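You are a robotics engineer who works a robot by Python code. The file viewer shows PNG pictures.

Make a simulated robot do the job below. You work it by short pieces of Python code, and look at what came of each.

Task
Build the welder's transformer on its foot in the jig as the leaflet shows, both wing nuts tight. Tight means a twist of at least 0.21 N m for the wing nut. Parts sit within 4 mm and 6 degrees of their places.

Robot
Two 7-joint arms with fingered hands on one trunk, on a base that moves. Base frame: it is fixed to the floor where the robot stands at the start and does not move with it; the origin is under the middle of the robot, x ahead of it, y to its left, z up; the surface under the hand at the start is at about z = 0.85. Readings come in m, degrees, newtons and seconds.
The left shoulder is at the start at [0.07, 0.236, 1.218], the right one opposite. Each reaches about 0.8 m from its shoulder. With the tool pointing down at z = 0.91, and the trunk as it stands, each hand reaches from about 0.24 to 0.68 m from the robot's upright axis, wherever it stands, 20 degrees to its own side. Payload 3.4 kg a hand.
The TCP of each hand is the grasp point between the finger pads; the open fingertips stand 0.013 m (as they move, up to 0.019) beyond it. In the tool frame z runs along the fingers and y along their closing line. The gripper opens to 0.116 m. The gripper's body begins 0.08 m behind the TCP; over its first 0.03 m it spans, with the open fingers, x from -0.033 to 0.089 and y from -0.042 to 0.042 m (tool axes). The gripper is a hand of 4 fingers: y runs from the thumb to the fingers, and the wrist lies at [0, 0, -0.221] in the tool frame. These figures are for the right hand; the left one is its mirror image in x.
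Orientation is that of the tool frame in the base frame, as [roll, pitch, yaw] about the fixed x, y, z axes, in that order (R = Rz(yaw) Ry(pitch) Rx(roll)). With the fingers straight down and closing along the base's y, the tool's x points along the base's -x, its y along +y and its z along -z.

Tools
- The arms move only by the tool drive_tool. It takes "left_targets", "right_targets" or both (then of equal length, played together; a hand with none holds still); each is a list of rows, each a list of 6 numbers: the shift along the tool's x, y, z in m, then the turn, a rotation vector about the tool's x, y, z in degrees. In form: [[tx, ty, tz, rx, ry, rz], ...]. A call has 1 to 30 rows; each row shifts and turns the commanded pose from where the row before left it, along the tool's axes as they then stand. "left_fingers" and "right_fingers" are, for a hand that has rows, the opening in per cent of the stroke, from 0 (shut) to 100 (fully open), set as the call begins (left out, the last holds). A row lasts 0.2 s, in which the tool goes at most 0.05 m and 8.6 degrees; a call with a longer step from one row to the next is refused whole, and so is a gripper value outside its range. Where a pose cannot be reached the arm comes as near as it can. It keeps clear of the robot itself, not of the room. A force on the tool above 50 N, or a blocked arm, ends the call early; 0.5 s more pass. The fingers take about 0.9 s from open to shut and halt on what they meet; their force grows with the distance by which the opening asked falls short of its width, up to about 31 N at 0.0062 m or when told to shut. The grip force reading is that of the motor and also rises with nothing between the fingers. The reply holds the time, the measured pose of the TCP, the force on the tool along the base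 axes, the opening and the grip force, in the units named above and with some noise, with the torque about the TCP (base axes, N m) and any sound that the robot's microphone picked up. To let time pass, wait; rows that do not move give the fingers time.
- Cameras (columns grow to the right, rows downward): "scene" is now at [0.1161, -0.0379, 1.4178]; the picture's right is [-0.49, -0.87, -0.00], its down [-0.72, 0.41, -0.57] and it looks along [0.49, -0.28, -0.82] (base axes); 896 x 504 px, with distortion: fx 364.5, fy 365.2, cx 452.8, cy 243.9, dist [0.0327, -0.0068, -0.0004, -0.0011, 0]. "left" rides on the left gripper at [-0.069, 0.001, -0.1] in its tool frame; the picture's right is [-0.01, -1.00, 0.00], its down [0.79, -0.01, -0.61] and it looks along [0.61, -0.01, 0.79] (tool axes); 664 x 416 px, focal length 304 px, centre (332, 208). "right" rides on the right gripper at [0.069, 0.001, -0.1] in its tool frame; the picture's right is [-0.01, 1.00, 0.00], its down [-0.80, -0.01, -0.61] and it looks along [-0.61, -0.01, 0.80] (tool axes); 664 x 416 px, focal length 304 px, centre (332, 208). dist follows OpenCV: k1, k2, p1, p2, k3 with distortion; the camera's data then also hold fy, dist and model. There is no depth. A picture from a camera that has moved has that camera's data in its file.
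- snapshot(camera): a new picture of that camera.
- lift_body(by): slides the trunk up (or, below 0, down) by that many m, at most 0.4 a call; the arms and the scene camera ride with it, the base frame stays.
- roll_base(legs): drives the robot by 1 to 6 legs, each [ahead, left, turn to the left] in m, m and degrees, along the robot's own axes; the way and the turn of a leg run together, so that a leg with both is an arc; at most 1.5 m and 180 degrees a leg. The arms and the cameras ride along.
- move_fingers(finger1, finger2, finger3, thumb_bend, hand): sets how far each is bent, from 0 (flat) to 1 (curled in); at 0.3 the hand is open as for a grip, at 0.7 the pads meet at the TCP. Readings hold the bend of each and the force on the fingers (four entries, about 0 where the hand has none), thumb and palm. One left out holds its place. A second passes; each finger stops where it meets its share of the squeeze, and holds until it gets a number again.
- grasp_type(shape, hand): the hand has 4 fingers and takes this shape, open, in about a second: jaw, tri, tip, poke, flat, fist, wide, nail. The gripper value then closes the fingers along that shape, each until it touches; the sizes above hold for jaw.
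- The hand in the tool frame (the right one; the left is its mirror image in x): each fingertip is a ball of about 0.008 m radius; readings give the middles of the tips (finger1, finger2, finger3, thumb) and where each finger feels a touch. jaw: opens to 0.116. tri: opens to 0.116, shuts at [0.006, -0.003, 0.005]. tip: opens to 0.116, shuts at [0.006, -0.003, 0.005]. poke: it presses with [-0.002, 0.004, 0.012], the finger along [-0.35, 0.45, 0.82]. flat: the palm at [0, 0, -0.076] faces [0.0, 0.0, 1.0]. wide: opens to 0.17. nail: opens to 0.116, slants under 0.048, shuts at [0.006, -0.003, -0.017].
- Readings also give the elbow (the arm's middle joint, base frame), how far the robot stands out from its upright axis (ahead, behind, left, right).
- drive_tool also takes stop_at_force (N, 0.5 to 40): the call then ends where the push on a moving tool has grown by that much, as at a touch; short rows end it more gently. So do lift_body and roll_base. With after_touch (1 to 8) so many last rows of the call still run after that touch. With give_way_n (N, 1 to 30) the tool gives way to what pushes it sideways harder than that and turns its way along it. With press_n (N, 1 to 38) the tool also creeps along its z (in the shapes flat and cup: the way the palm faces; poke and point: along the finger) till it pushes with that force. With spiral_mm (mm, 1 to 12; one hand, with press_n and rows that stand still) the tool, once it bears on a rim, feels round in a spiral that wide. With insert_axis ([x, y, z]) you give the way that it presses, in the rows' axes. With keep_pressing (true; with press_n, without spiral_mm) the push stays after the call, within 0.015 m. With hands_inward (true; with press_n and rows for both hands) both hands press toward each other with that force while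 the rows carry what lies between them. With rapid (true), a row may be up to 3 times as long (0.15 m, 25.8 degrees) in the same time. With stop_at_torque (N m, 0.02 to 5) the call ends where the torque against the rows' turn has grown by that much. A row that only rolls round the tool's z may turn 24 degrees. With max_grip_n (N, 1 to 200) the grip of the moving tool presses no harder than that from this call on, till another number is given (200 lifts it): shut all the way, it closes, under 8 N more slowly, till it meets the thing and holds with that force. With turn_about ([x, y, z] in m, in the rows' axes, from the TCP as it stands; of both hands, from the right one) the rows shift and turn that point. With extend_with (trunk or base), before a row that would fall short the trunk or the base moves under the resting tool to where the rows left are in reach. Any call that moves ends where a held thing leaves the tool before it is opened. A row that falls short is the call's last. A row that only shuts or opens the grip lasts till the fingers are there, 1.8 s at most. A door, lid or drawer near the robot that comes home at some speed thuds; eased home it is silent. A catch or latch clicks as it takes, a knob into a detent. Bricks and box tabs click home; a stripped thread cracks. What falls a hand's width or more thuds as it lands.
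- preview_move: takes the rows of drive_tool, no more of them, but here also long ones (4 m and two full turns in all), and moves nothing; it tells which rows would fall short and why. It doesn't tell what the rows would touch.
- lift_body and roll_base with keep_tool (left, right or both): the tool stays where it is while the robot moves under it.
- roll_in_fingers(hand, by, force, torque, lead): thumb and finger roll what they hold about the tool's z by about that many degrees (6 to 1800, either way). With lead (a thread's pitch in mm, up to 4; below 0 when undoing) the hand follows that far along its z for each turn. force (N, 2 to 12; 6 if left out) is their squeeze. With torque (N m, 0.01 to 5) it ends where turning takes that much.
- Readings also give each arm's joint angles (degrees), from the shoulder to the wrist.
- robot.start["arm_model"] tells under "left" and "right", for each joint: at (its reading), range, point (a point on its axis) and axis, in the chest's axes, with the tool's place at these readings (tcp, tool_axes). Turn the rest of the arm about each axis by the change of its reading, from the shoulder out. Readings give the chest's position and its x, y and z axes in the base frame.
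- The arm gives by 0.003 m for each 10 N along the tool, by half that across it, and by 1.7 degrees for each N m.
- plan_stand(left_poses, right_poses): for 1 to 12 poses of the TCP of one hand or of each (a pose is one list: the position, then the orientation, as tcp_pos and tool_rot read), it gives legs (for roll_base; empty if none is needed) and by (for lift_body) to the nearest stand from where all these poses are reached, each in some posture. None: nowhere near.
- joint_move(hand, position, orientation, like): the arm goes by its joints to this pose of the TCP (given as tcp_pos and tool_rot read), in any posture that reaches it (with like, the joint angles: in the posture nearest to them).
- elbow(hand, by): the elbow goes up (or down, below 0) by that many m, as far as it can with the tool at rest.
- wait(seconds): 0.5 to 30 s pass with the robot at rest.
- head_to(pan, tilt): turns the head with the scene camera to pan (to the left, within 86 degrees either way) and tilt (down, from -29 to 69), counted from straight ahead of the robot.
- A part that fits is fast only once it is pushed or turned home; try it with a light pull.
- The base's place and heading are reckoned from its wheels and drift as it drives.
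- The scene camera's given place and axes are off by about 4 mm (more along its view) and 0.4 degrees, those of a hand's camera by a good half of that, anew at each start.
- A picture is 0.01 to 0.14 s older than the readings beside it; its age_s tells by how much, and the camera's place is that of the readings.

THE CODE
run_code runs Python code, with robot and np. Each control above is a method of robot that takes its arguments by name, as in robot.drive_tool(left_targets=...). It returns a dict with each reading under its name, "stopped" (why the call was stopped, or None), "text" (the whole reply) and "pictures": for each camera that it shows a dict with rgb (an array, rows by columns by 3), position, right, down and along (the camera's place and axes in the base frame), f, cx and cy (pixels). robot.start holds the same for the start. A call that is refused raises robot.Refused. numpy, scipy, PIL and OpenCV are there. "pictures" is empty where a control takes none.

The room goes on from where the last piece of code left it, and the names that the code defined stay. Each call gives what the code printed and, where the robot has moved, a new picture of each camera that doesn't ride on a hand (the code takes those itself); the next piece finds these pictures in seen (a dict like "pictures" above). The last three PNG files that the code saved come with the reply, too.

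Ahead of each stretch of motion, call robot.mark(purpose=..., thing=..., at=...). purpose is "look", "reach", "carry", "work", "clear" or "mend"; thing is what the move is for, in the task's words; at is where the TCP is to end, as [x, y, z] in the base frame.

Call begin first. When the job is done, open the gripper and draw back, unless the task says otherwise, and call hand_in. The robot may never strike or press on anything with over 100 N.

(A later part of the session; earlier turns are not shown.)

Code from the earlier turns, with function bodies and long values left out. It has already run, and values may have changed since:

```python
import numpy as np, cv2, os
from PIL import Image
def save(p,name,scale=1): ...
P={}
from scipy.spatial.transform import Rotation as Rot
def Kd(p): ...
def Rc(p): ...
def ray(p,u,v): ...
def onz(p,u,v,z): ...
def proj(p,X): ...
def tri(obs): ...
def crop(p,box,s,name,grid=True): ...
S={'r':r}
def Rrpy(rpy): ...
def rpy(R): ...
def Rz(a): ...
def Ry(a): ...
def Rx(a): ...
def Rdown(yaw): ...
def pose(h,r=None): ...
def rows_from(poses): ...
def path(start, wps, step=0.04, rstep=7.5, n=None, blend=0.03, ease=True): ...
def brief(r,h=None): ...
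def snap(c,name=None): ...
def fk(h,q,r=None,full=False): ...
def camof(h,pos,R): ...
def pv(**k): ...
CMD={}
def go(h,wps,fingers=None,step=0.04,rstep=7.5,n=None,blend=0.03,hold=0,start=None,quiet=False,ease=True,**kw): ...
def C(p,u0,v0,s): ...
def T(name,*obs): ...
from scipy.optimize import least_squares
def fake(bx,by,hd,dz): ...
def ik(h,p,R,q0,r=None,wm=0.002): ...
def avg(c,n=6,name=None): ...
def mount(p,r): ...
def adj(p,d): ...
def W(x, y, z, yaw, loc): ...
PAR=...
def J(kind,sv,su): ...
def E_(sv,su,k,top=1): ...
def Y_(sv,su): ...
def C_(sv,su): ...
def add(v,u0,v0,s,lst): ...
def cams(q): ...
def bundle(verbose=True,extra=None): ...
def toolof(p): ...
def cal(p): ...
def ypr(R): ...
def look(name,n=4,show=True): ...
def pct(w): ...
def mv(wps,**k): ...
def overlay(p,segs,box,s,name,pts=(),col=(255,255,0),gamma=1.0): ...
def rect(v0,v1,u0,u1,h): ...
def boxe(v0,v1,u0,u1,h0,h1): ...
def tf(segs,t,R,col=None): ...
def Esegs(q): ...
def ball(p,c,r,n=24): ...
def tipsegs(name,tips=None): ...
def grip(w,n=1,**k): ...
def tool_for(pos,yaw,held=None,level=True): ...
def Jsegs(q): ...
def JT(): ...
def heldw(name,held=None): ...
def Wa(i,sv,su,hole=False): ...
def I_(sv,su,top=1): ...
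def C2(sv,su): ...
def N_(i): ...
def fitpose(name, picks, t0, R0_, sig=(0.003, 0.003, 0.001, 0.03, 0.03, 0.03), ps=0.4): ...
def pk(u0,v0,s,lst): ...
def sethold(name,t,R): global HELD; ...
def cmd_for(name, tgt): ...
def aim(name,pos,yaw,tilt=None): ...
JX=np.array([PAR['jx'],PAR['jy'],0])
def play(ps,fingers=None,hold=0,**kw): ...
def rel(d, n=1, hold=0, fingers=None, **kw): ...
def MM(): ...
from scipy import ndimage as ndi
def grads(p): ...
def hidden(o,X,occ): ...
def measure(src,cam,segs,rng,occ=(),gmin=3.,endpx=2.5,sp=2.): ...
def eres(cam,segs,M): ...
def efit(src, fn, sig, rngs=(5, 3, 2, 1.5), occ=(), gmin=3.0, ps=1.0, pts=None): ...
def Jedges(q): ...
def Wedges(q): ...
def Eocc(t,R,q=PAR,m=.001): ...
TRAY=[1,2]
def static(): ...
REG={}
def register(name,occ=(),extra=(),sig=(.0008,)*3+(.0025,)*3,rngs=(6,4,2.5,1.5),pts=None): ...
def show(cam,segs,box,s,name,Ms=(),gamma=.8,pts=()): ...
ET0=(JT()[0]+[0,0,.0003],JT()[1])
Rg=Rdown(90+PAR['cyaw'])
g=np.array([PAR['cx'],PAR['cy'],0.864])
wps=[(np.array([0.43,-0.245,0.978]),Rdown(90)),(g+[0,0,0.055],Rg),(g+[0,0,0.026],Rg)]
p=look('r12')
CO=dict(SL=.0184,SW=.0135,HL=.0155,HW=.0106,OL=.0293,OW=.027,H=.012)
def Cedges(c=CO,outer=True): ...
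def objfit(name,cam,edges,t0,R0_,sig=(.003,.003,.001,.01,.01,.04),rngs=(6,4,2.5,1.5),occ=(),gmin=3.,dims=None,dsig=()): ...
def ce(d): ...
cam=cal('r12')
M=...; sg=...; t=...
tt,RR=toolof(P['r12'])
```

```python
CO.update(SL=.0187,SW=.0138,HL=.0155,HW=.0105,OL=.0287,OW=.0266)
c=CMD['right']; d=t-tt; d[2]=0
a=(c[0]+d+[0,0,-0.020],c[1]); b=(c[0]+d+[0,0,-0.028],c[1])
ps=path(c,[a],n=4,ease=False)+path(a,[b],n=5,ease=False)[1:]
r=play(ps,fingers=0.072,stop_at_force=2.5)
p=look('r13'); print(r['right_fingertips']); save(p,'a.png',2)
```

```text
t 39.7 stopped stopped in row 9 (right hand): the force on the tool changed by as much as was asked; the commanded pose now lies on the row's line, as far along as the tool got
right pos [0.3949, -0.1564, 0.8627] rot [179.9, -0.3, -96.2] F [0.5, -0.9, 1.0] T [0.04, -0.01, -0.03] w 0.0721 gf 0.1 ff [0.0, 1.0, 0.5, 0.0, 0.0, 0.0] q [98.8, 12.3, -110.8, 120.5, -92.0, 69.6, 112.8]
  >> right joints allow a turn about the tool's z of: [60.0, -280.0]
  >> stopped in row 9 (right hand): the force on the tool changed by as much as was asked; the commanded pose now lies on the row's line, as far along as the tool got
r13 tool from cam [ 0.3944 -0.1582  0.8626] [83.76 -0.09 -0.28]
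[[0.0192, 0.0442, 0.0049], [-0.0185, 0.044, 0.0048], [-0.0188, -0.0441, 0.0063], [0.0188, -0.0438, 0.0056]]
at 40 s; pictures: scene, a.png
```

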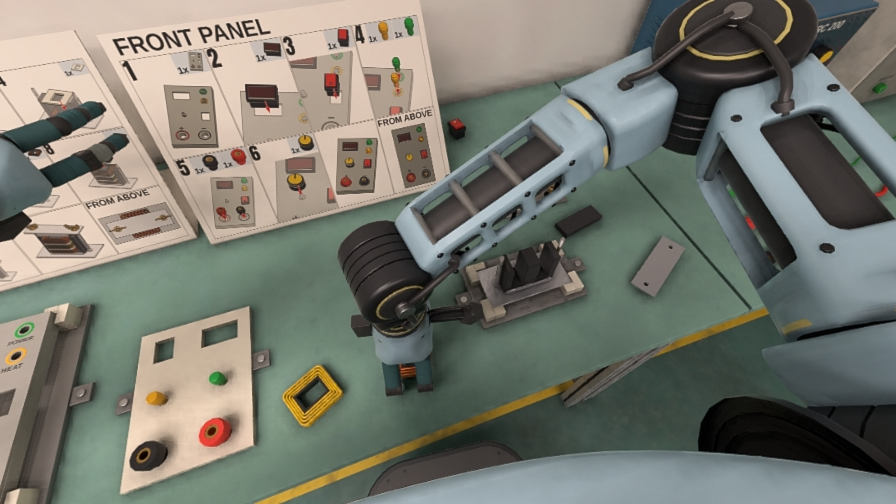

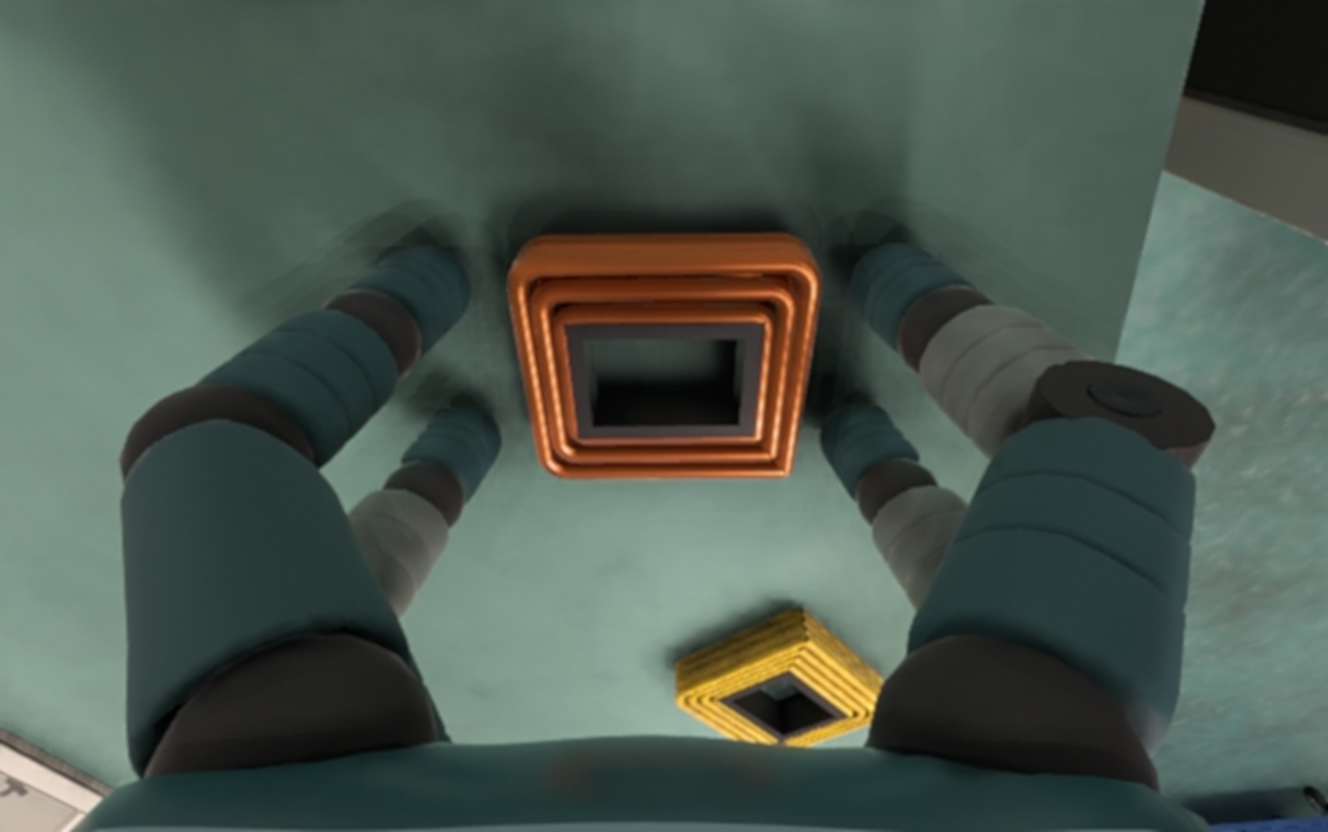

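```python
def resync(z=None):
    # after a stop on a vertical way: commanded height is about the measured one
    c=CMD['right']; p=c[0].copy(); p[2]=S['r']['right_tcp_pos'][2] if z is None else z; CMD['right']=(p,c[1])
resync(0.863)
r=rel([0,0,0.0005],fingers=0.0,hold=4,max_grip_n=18)
p=look('r14'); print(r['right_fingertips'])
cam=cal('r14');tt,RR=toolof(P['r14'])
t,R,M,sg=objfit('r14',cam,Cedges(outer=False),tt+RR@[0,0,.0012],RR@np.array([[0,-1,0],[-1,0,0],[0,0,-1.]]),rngs=(4,3,2,1.5))
show(cam,sg+tipsegs('r14'),(210,100,450,260),6,'a.png',[M]); print('in tool',RR.T@(t-tt))
```

```text
t 41.4 stopped None
right pos [0.395, -0.1562, 0.8631] rot [179.9, -0.3, -96.2] F [0.1, 0.3, -0.5] T [-0.03, 0.01, 0.0] w 0.052 gf 17.9 ff [16.0, 16.1, 15.8, 0.1, 16.5, 0.0] q [98.8, 12.1, -110.7, 120.3, -91.9, 69.6, 112.9]
  >> right joints allow a turn about the tool's z of: [60.0, -280.0]
r14 tool from cam [ 0.3951 -0.1569  0.8637] [83.78 -0.02 -0.32]
[[0.0192, 0.0354, 0.0041], [-0.0187, 0.035, 0.0033], [-0.0192, -0.0334, 0.0041], [0.0193, -0.0332, 0.0031]]
obj [ 0.3938 -0.1576  0.8635] yaw -5.86 lean [-0.04  0.39] | shift [-1.2  -0.89  0.95] [-0.06 -0.06  0.37] dims [] sd [0.06 0.19 0.28] [0.33 0.46 0.31] n 244 mad 0.18
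in tool [0.0009 0.0012 0.0002]
at 41 s; pictures: scene, a.png
```

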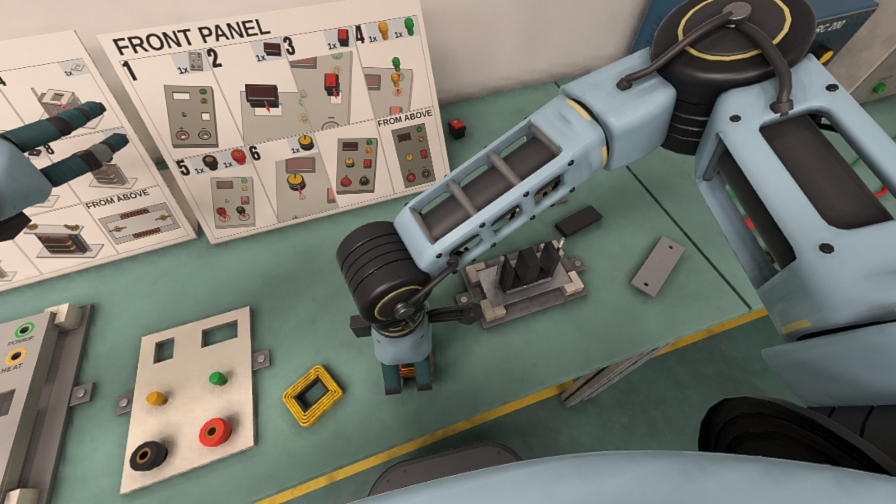

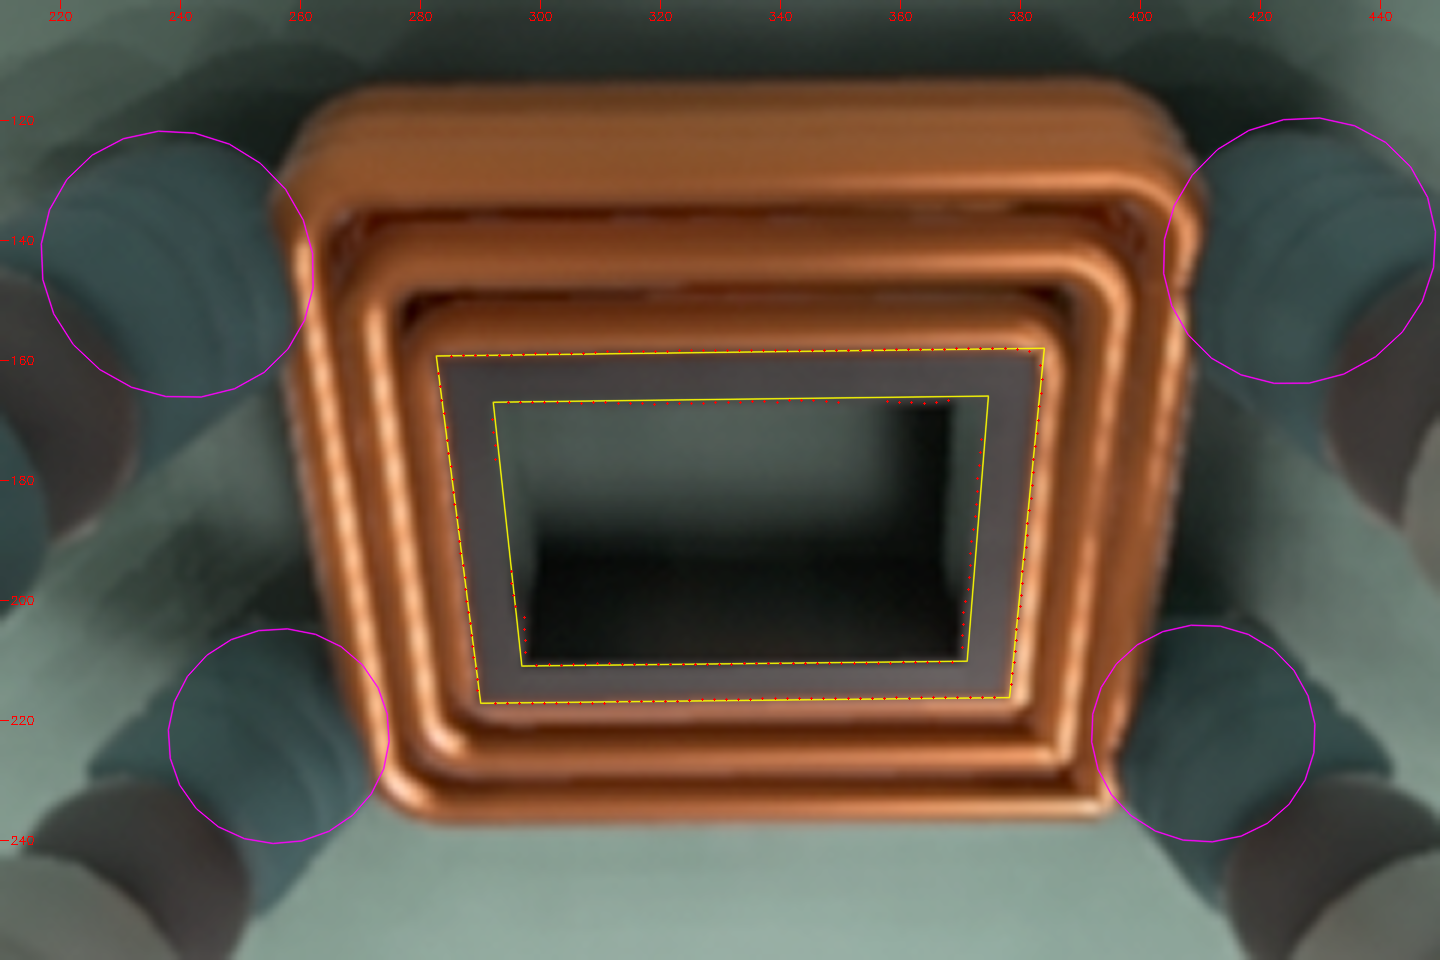

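```python
sethold('r14',t,R)
ETOP=PAR['jz']+.0003+PAR['EH']; print(ETOP)
BIAS=np.array([0.0005,-0.0012,-0.0003])   # actual minus commanded, seen at the jig
def hover_for(z_obj,lead=0.03,held=None):
    h=tool_for(JX+[0,0,z_obj],PAR['jyaw'],held); return (h[0]-BIAS,h[1])
hov=hover_for(ETOP+0.013+0.005); c=CMD['right']
wps=[(c[0]+[0,0,0.05],c[1]),(np.array([0.42,-0.23,0.985]),Rdown(89)),(hov[0]+[0,0,0.04],hov[1]),hov]
print(hov[0],pv(right_targets=rows_from(path(c,wps,0.03,blend=0.02))))
robot.mark(purpose="carry",thing="copper coil",at=list(map(float,[hov[0][0],hov[0][1],0.894])))
r=mv(wps,step=0.03,blend=0.02,hold=2)
p=look('r15'); save(p,'a.png',2)
```

```text
0.9293336323792751
[ 0.4699 -0.3392  0.9479] every row is in reach
t 44.7 stopped None
right pos [0.4724, -0.3394, 0.9485] rot [179.9, 0.0, -83.4] F [-1.1, -0.7, -1.9] T [0.03, 0.0, -0.02] w 0.0519 gf 17.6 ff [16.2, 16.1, 15.4, 0.1, 16.6, 0.0] q [105.0, 56.0, -104.1, 128.9, -84.5, 83.5, 64.7]
  >> right joints allow a turn about the tool's z of: [110.0, -230.0]
r15 tool from cam [ 0.4713 -0.3398  0.9496] [96.56 -0.1   0.  ]
at 45 s; pictures: scene, a.png
```

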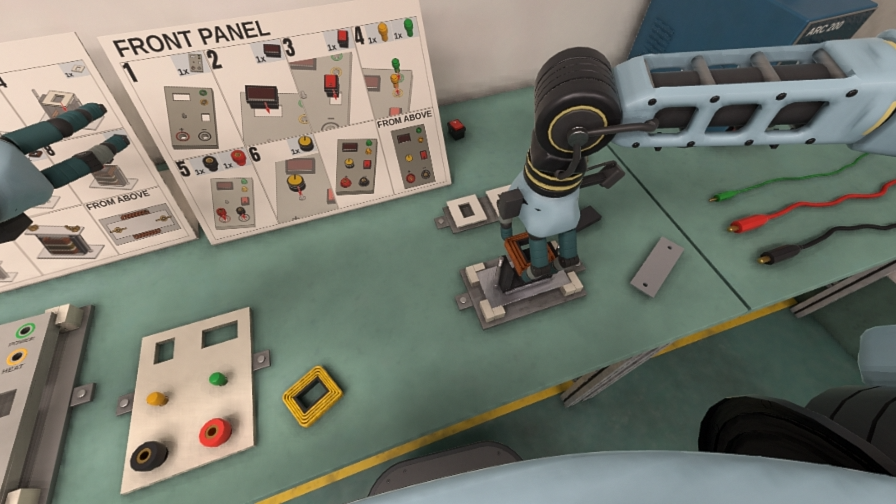

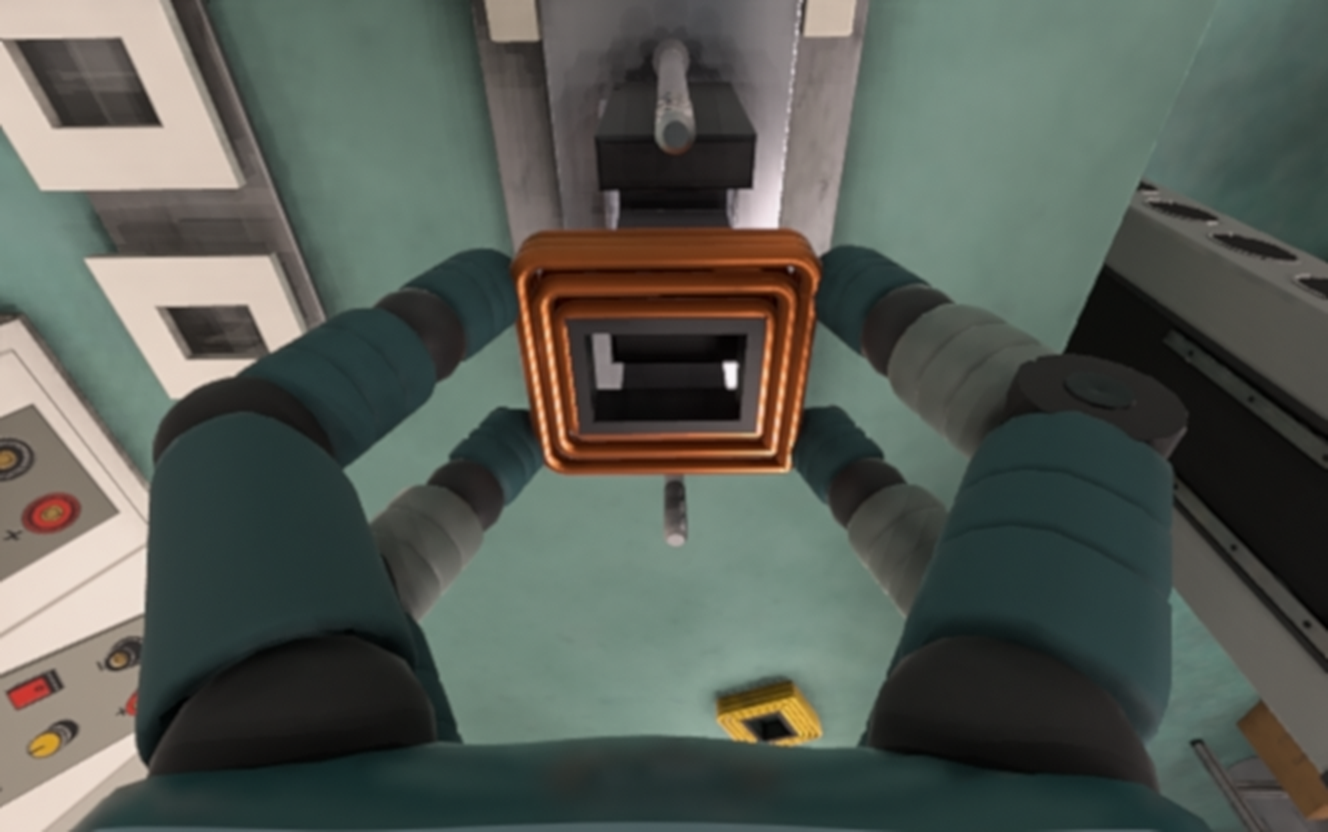

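```python
def Eedges(q=PAR):
    T_,L,I,H=q['ET'],q['EL'],q['EI'],q['EH'];ch=.0008
    o=[]
    for sv in(-1,1):
        o+=[((sv*T_,-L+ch,H-ch),(sv*T_,-I-ch,H-ch)),((sv*T_,I+ch,H-ch),(sv*T_,L-ch,H-ch)),((sv*T_,-L,.012),(sv*T_,-L,H-ch)),((sv*T_,-.008,H-.0012),(sv*T_,.008,H-.0012))]
    o+=[((-T_+ch,-I,H),(T_-ch,-I,H)),((-T_+ch,L,H),(T_-ch,L,H)),((-T_+ch,.009,H),(T_-ch,.009,H))]
    return o
te,Re,M,sg=objfit('r11',REG['r11'],Eedges(),*ET0,sig=(.001,.001,.0003,.001,.001,.02),rngs=(2,1.5),occ=Eocc(*ET0,m=0))
ET1=(te,Re)
zs=PAR['jz']+PAR['hs']
STUD=[onz(REG['r11'],245+499/6,541/6,zs),onz(REG['r11'],245+512/6,1460/6,zs)]
print([(JT()[1].T@(s-JT()[0])).round(4) for s in STUD],JT()[1].T@(te-JT()[0]))
def coil_occ(t,R,c=CO): return [(t,R,(-c['OL']-.002,-c['OW']-.002,-.014),(c['OL']+.002,c['OW']+.002,.001))]
def Rperm(RR): return RR@np.array([[0,-1,0],[-1,0,0],[0,0,-1.]])
cam=register('r15',Eocc(*ET1,m=0)+coil_occ(*heldw('r15')),extra=tf(Eedges(),*ET1))
show(cam,[s+((0,255,255),) for s in static()]+tf(Eedges(),*ET1),(235,0,435,280),5,'a.png',[cam['M']],pts=STUD)
tt,RR=toolof(P['r15']);c0=cal('r15')
def carry_over(name,cam,t,R):
    # a pose given against the plain calibrated camera -> against the registered one
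    c0=cal(name);D=Rc(cam)@Rc(c0).T; return cam['position']+D@(t-c0['position']),D@R
t,R,M,sg=objfit('r15',cam,Cedges(outer=False),*carry_over('r15',cam,*heldw('r15')),sig=(.002,.002,.001,.02,.02,.02),rngs=(4,3,2,1.5))
show(cam,sg,(250,105,420,250),8,'b.png',[M]); print('coil - core',Re.T@(t-te))
```

```text
obj [ 0.4691 -0.3412  0.8715] yaw 6.5 lean [-0.    0.01] | shift [-0.18  0.25 -0.01] [-0.01 -0.   -0.35] dims [] sd [0.14 0.21 0.28] [0.06 0.06 0.31] n 101 mad 0.38
[array([ 0.0003, -0.0449,  0.079 ]), array([0.0001, 0.0457, 0.079 ])] [-0.0002  0.0002  0.0003]
r15 reg mm [ 0.43  0.7  -1.82] deg [ 0.01  0.01 -0.03] n 363 mad 0.26
obj [ 0.4707 -0.34    0.9474] yaw 6.76 lean [-0.07  0.34] | shift [ 0.06  0.11 -0.12] [-0.29 -0.06 -0.21] dims [] sd [0.06 0.19 0.28] [0.37 0.6  0.35] n 253 mad 0.18
coil - core [0.0017 0.001  0.0759]
at 45 s; pictures: a.png, b.png
```

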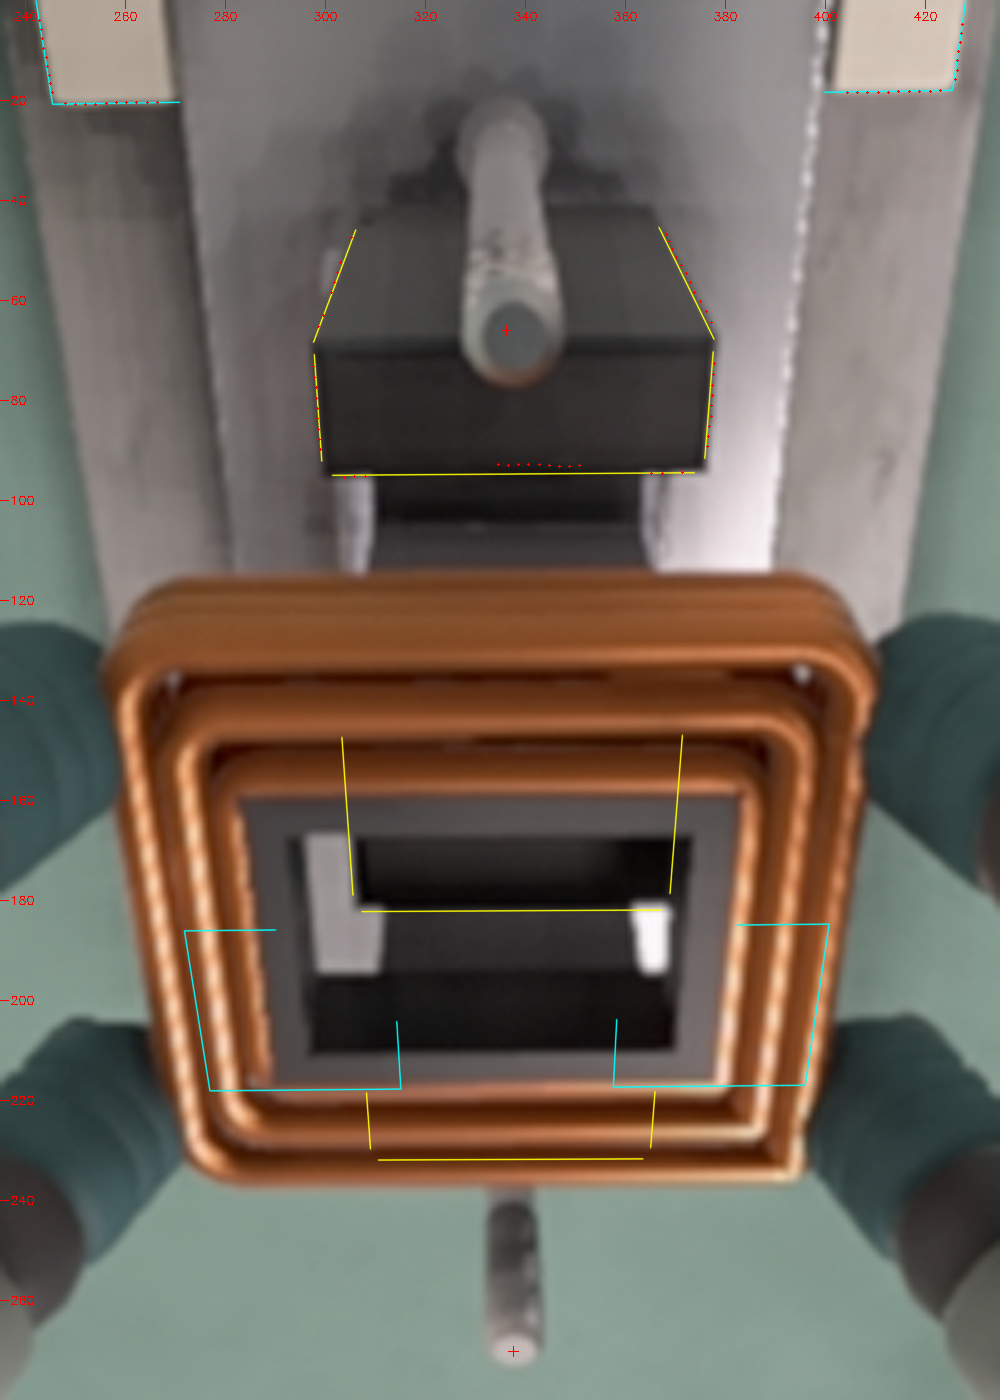

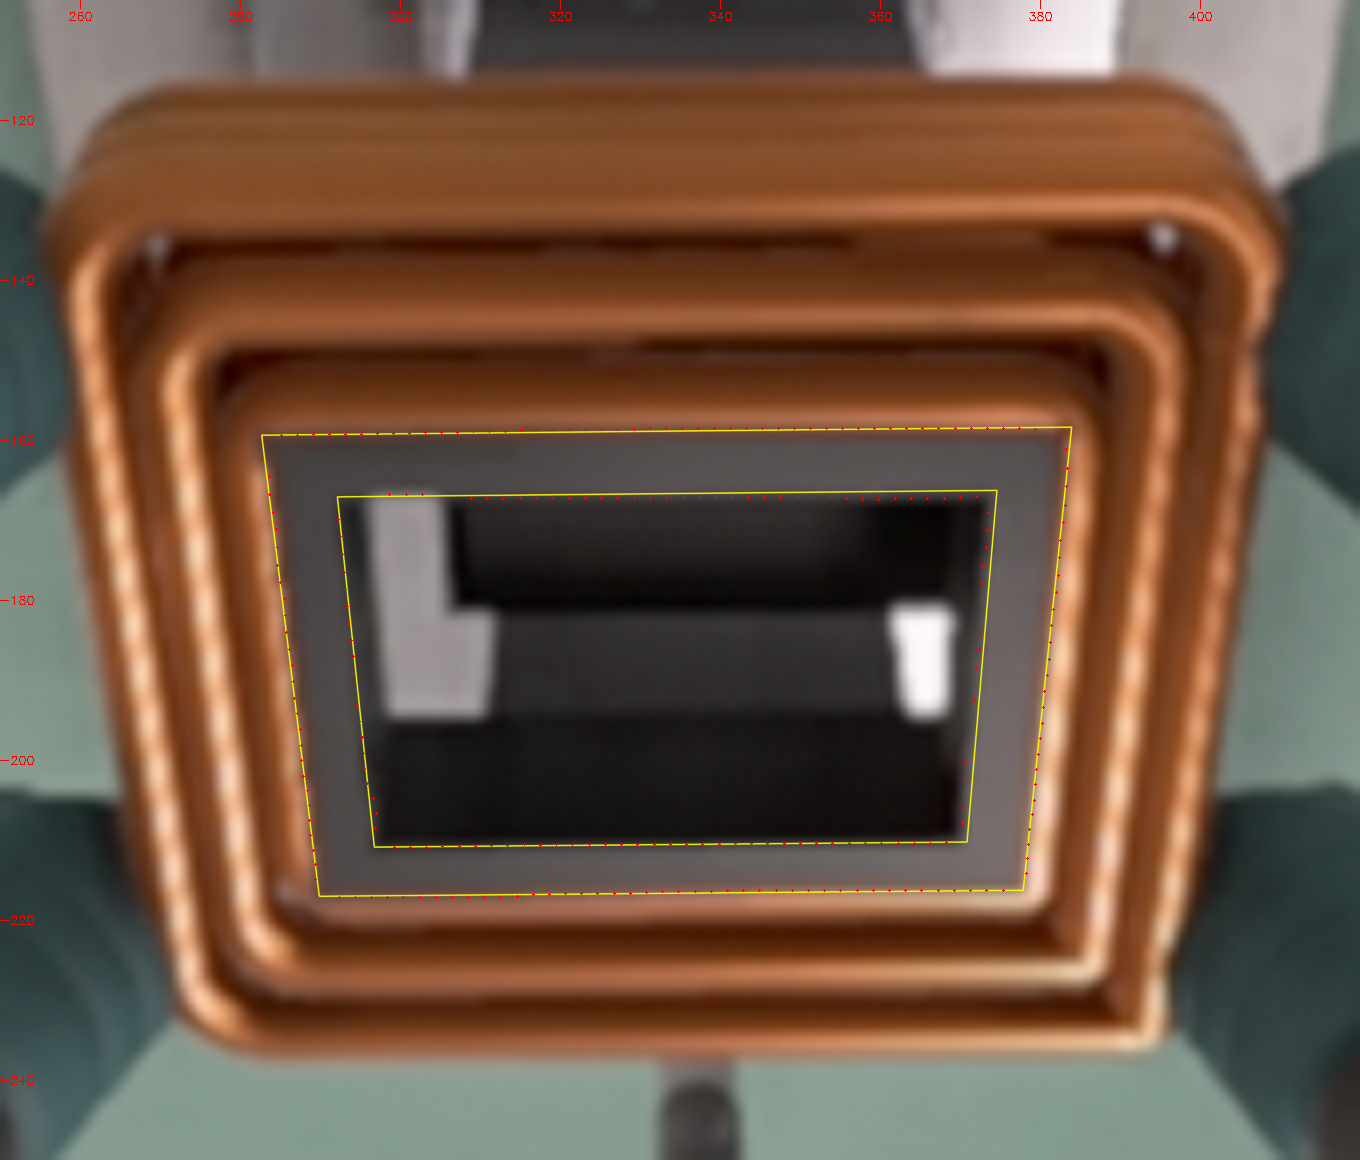

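```python
def insert(dv,du,first,total,dyaw=0,force=4,slow=0.008,fingers=None):
    c=CMD['right']; d=Rz(PAR['jyaw'])@np.array([dv,du,0.]); R=Rz(dyaw)@c[1]
    a=(c[0]+d-[0,0,first],R); b=(c[0]+d-[0,0,first+slow],R); e=(c[0]+d-[0,0,max(total-.007,first+slow+1e-4)],R); f=(c[0]+d-[0,0,total],R)
    ps=path(c,[a],n=2,ease=False)+path(a,[b],n=3,ease=False)[1:]
    L=b[0][2]-e[0][2]
    if L>.001: ps+=path(b,[e],n=int(np.ceil(L/.005)),ease=False)[1:]
    ps+=path(e,[f],n=4,ease=False)[1:]
    r=play(ps,stop_at_force=force,fingers=fingers)
    if r['stopped']: resync()
    return r
r=insert(-.0018,-.0011,.002,.0565,dyaw=-.1)
p=look('r16'); save(p,'a.png',2)
```

```text
t 48.8 stopped stopped in row 17 (right hand): the force on the tool changed by as much as was asked; the commanded pose now lies on the row's line, as far along as the tool got
right pos [0.4698, -0.3405, 0.8956] rot [179.9, 0.0, -83.4] F [0.4, 1.1, -1.1] T [0.0, 0.0, -0.01] w 0.052 gf 17.6 ff [16.9, 16.5, 16.7, 0.0, 18.0, 0.0] q [101.0, 55.5, -110.0, 129.1, -92.1, 77.6, 65.9]
  >> right joints allow a turn about the tool's z of: [100.0, -230.0]
  >> stopped in row 17 (right hand): the force on the tool changed by as much as was asked; the commanded pose now lies on the row's line, as far along as the tool got
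r16 tool from cam [ 0.468  -0.3399  0.8944] [96.63 -0.1  -0.08]
at 49 s; pictures: scene, a.png
```

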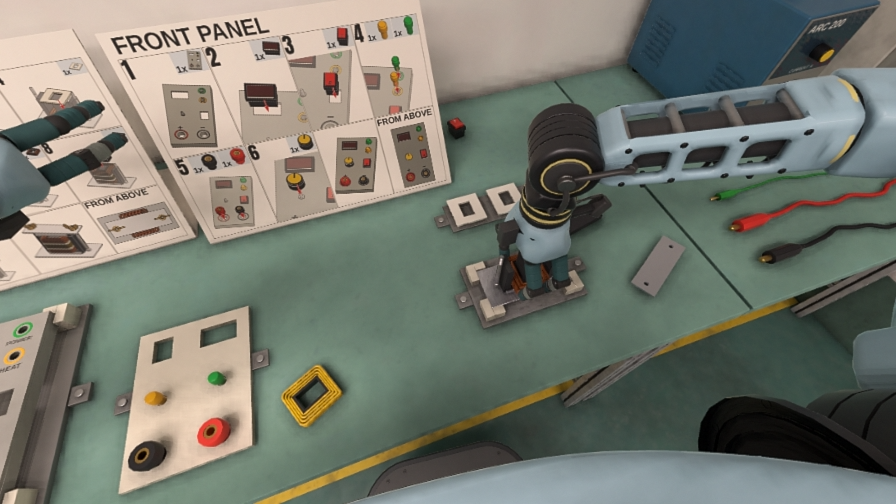

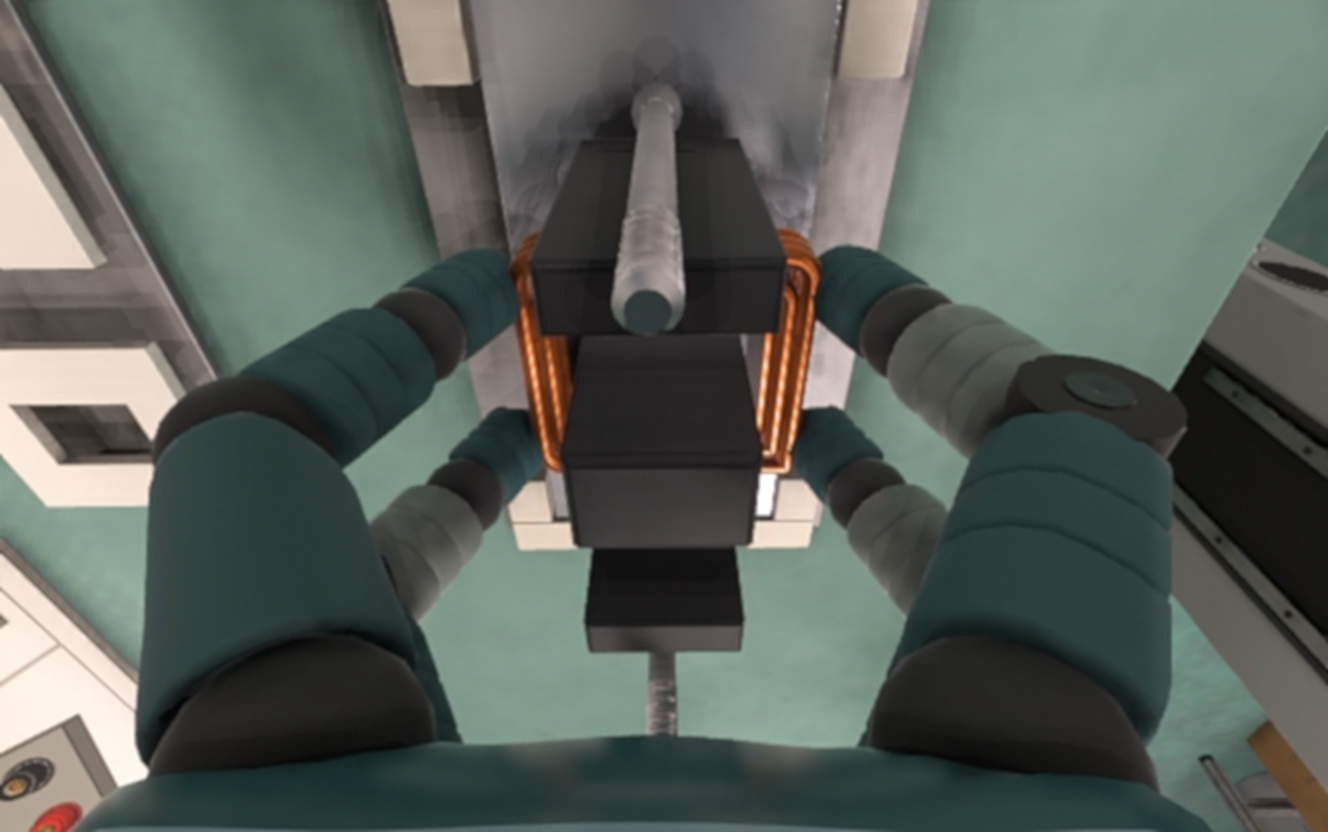

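```python
robot.mark(purpose="clear",thing="copper coil",at=[0.469,-0.340,0.975])
r=grip(0.074)
c=CMD['right']
g=np.array([PAR['w1x'],PAR['w1y'],0.869]);Rg=Rdown(90+PAR['w1yaw'])
wps=[(np.r_[c[0][:2],0.985],c[1]),(g+[0,0,0.085],Rg),(g+[0,0,0.022],Rg)]
ps=path(c,wps,0.03,blend=0.02)
print(pv(right_targets=rows_from(ps)))
robot.mark(purpose="reach",thing="washer",at=list(map(float,g)))
r=play(ps,hold=1)
p=look('r17'); save(p,'a.png',2)
```

```text
t 50.0 stopped None
right pos [0.4696, -0.3408, 0.8952] rot [179.9, 0.0, -83.4] F [-0.3, 0.7, -0.5] T [0.01, -0.03, -0.01] w 0.0737 gf 0.0 ff [0.0, 0.0, 0.1, 0.1, 0.0, 0.1] q [100.9, 55.6, -110.1, 129.1, -92.2, 77.5, 65.8]
  >> right joints allow a turn about the tool's z of: [100.0, -230.0]
every row is in reach
t 53.0 stopped None
right pos [0.6195, -0.2878, 0.8914] rot [179.8, 0.0, -83.4] F [0.0, 0.0, -0.9] T [0.01, 0.01, -0.02] w 0.074 gf 0.0 ff [0.0, 0.1, 0.0, 0.0, 0.0, 0.0] q [94.3, 30.0, -104.3, 86.7, -85.5, 78.1, 48.8]
  >> right joints allow a turn about the tool's z of: [120.0, -220.0]
r17 tool from cam [ 0.6187 -0.2901  0.8906] [96.59 -0.29 -0.06]
at 53 s; pictures: scene, a.png
```

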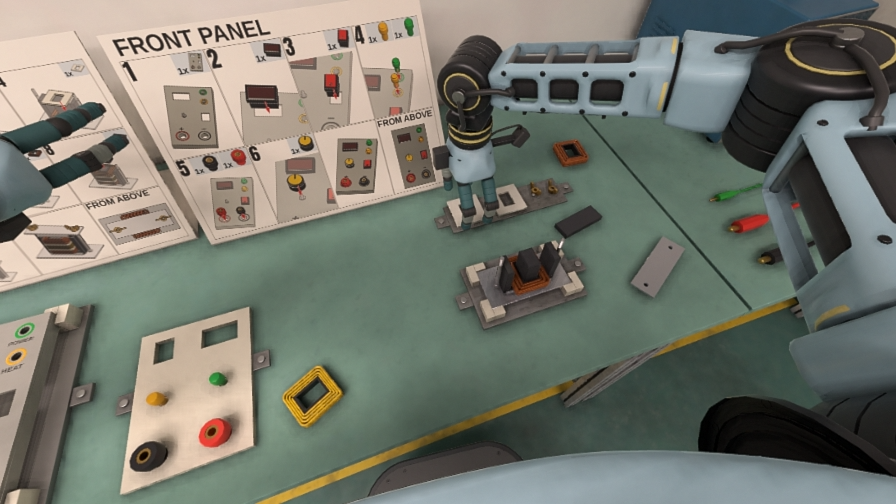

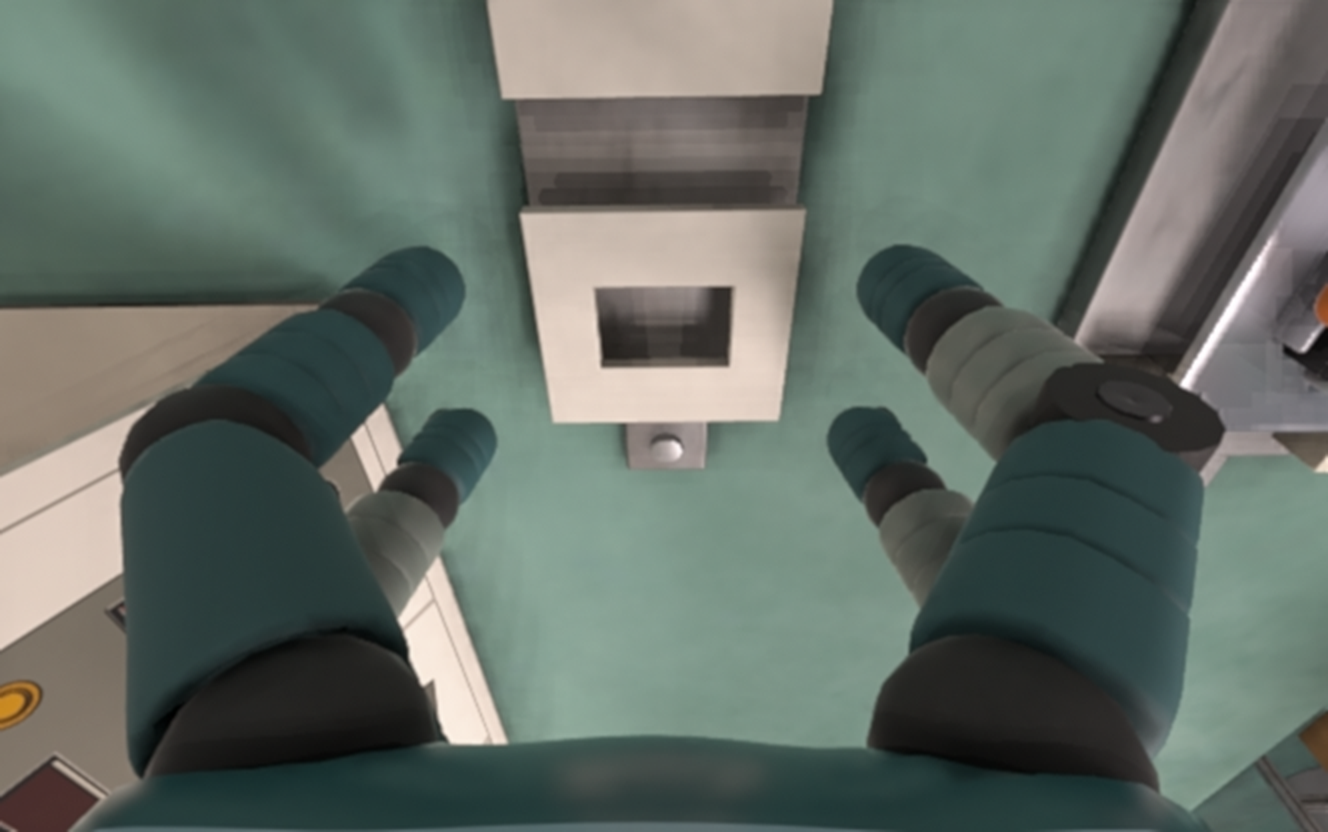

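```python
cam=cal('r17');tt,RR=toolof(P['r17'])
def WT(i): return np.array([PAR['w%dx'%i],PAR['w%dy'%i],PAR['wz']]),Rz(PAR['w%dyaw'%i])
t,R,M,sg=objfit('r17',cam,Wedges(PAR),*WT(1),sig=(.002,.002,.002,.004,.004,.02),rngs=(5,3,2,1.2))
print('in tool',RR.T@(t-tt))
low=tf(rect(-PAR['WL'],PAR['WL'],-PAR['WW'],PAR['WW'],-.003)+rect(-PAR['HL'],PAR['HL'],-PAR['HW'],PAR['HW'],-.003),t,R,(0,255,255))
show(cam,sg+low,(250,90,415,240),8,'a.png',[M])
crop(P['r17'],(250,90,415,240),8,'b.png')
```

```text
obj [ 0.6179 -0.2886  0.8657] yaw 6.87 lean [ 0.07 -0.15] | shift [-1.2  -0.2  -0.98] [ 0.16  0.05 -0.03] dims [] sd [0.05 0.09 0.17] [0.17 0.2  0.13] n 325 mad 0.07
in tool [-0.0016  0.0005  0.0249]
at 53 s; pictures: a.png, b.png
```

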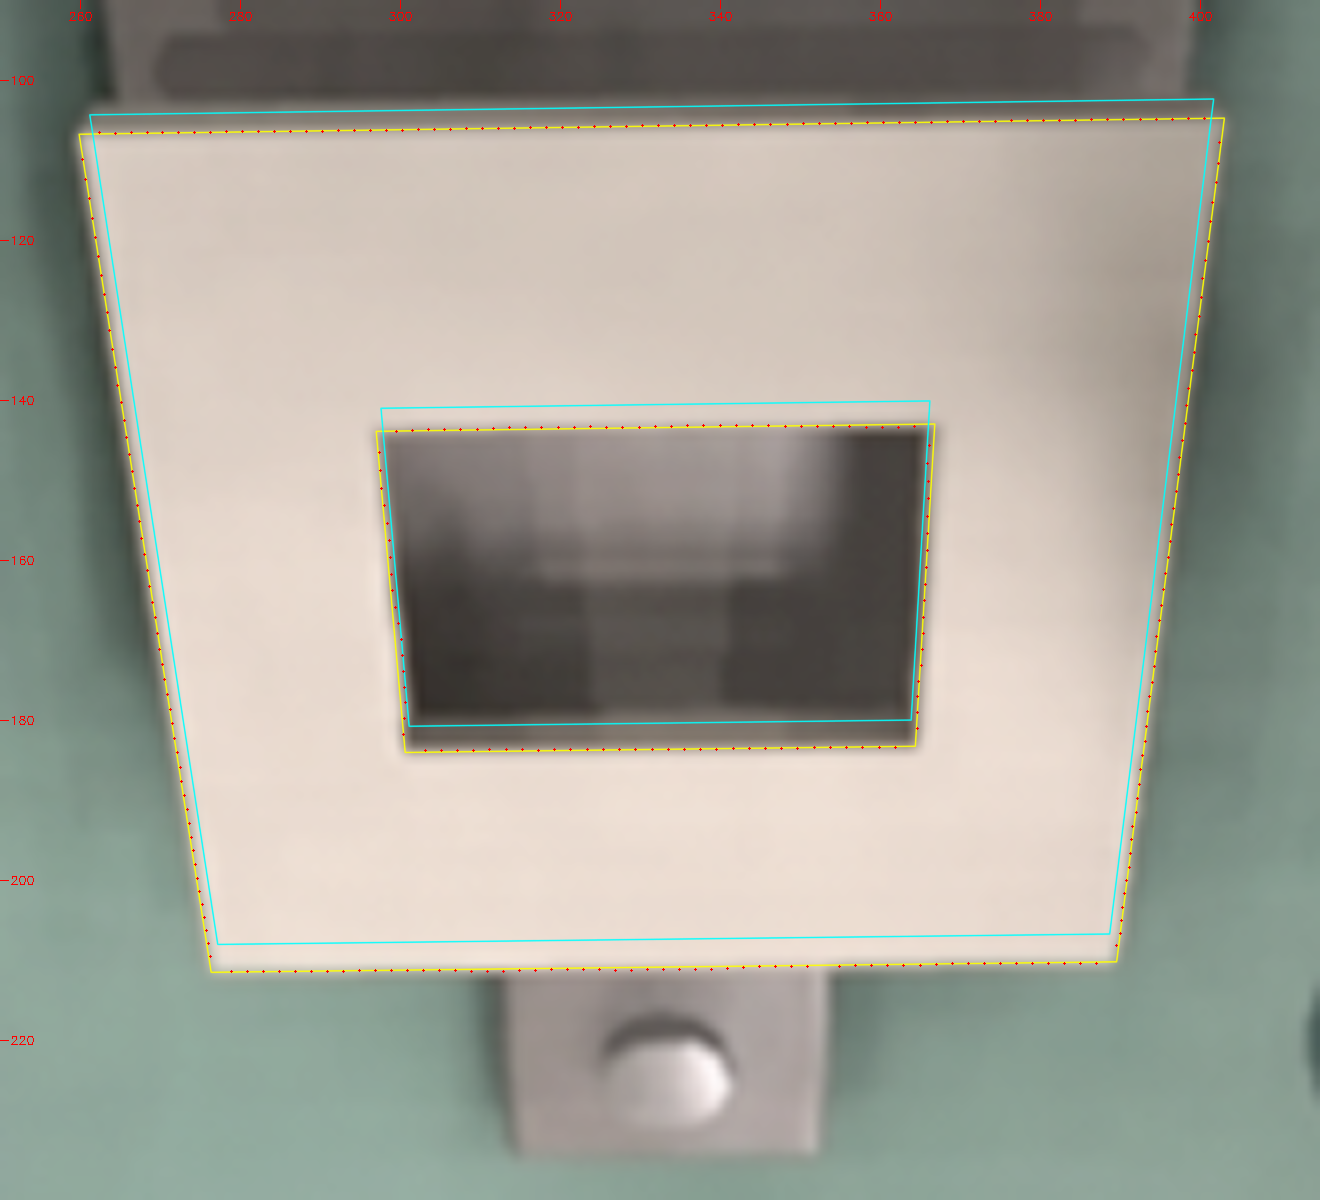

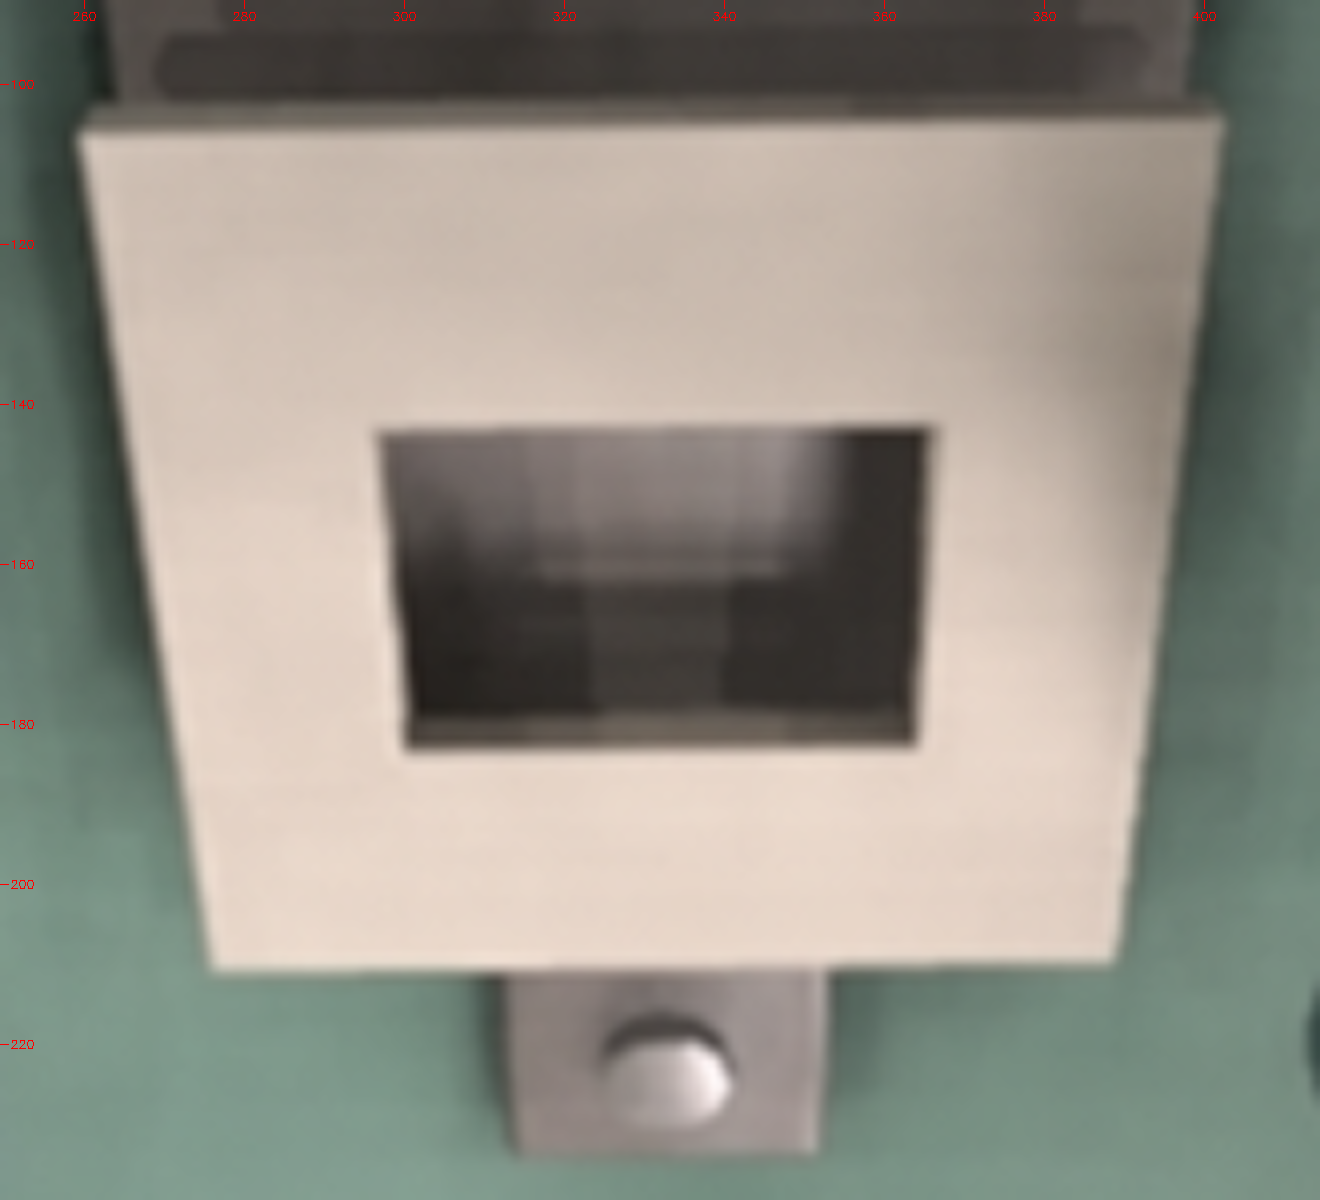

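```python
PAR['WH']=.004
c=CMD['right']; d=t-tt; d[2]=-(0.0249+0.0018-0.004)
r=play(path(c,[(c[0]+d,Rz(.25)@c[1])],n=4),fingers=0.069)
r=grip(0.0,n=4,max_grip_n=10)
p=look('r18'); print(r['right_fingertips'])
cam=cal('r18');tt,RR=toolof(P['r18'])
t,R,M,sg=objfit('r18',cam,Wedges(PAR),tt+RR@[0,0,.0022],Rperm(RR),sig=(.002,.002,.002,.02,.02,.02),rngs=(5,3,2,1.2))
show(cam,sg+tipsegs('r18'),(210,100,450,260),6,'a.png',[M]); print('in tool',RR.T@(t-tt))
```

```text
t 54.2 stopped None
right pos [0.6174, -0.2872, 0.8676] rot [179.7, -0.2, -82.9] F [-0.7, -0.5, 0.0] T [0.02, -0.01, 0.06] w 0.0692 gf 0.0 ff [0.1, 0.0, 0.1, 0.1, 0.0, 0.1] q [94.0, 28.9, -107.5, 85.9, -85.2, 74.9, 48.5]
  >> right joints allow a turn about the tool's z of: [120.0, -220.0]
t 56.1 stopped stopped in row 4 (right hand): the held thing left the tool; the commanded pose is now the measured one
right pos [0.6171, -0.2873, 0.8681] rot [179.7, -0.1, -83.0] F [-0.5, 0.2, 1.1] T [0.03, 0.07, 0.0] w 0.0324 gf 10.2 ff [7.1, 7.1, 7.4, 0.0, 5.9, 0.0] q [94.0, 29.0, -107.4, 85.9, -85.2, 74.9, 48.5]
  >> right joints allow a turn about the tool's z of: [120.0, -220.0]
  >> stopped in row 4 (right hand): the held thing left the tool; the commanded pose is now the measured one
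r18 tool from cam [ 0.6174 -0.2874  0.8688] [97.01 -0.18 -0.02]
[[0.0187, 0.0214, 0.0038], [-0.0189, 0.0207, 0.0025], [-0.0185, -0.0221, 0.0044], [0.0192, -0.0217, 0.0027]]
obj [ 0.6176 -0.2859  0.862 ] yaw 7.85 lean [0.35 1.02] | shift [ 0.34  1.46 -4.57] [-0.96  0.29  0.83] dims [] sd [0.14 0.44 0.77] [0.85 0.91 0.43] n 67 mad 0.24
in tool [-0.0015 -0.0003  0.0068]
at 56 s; pictures: scene, a.png
```

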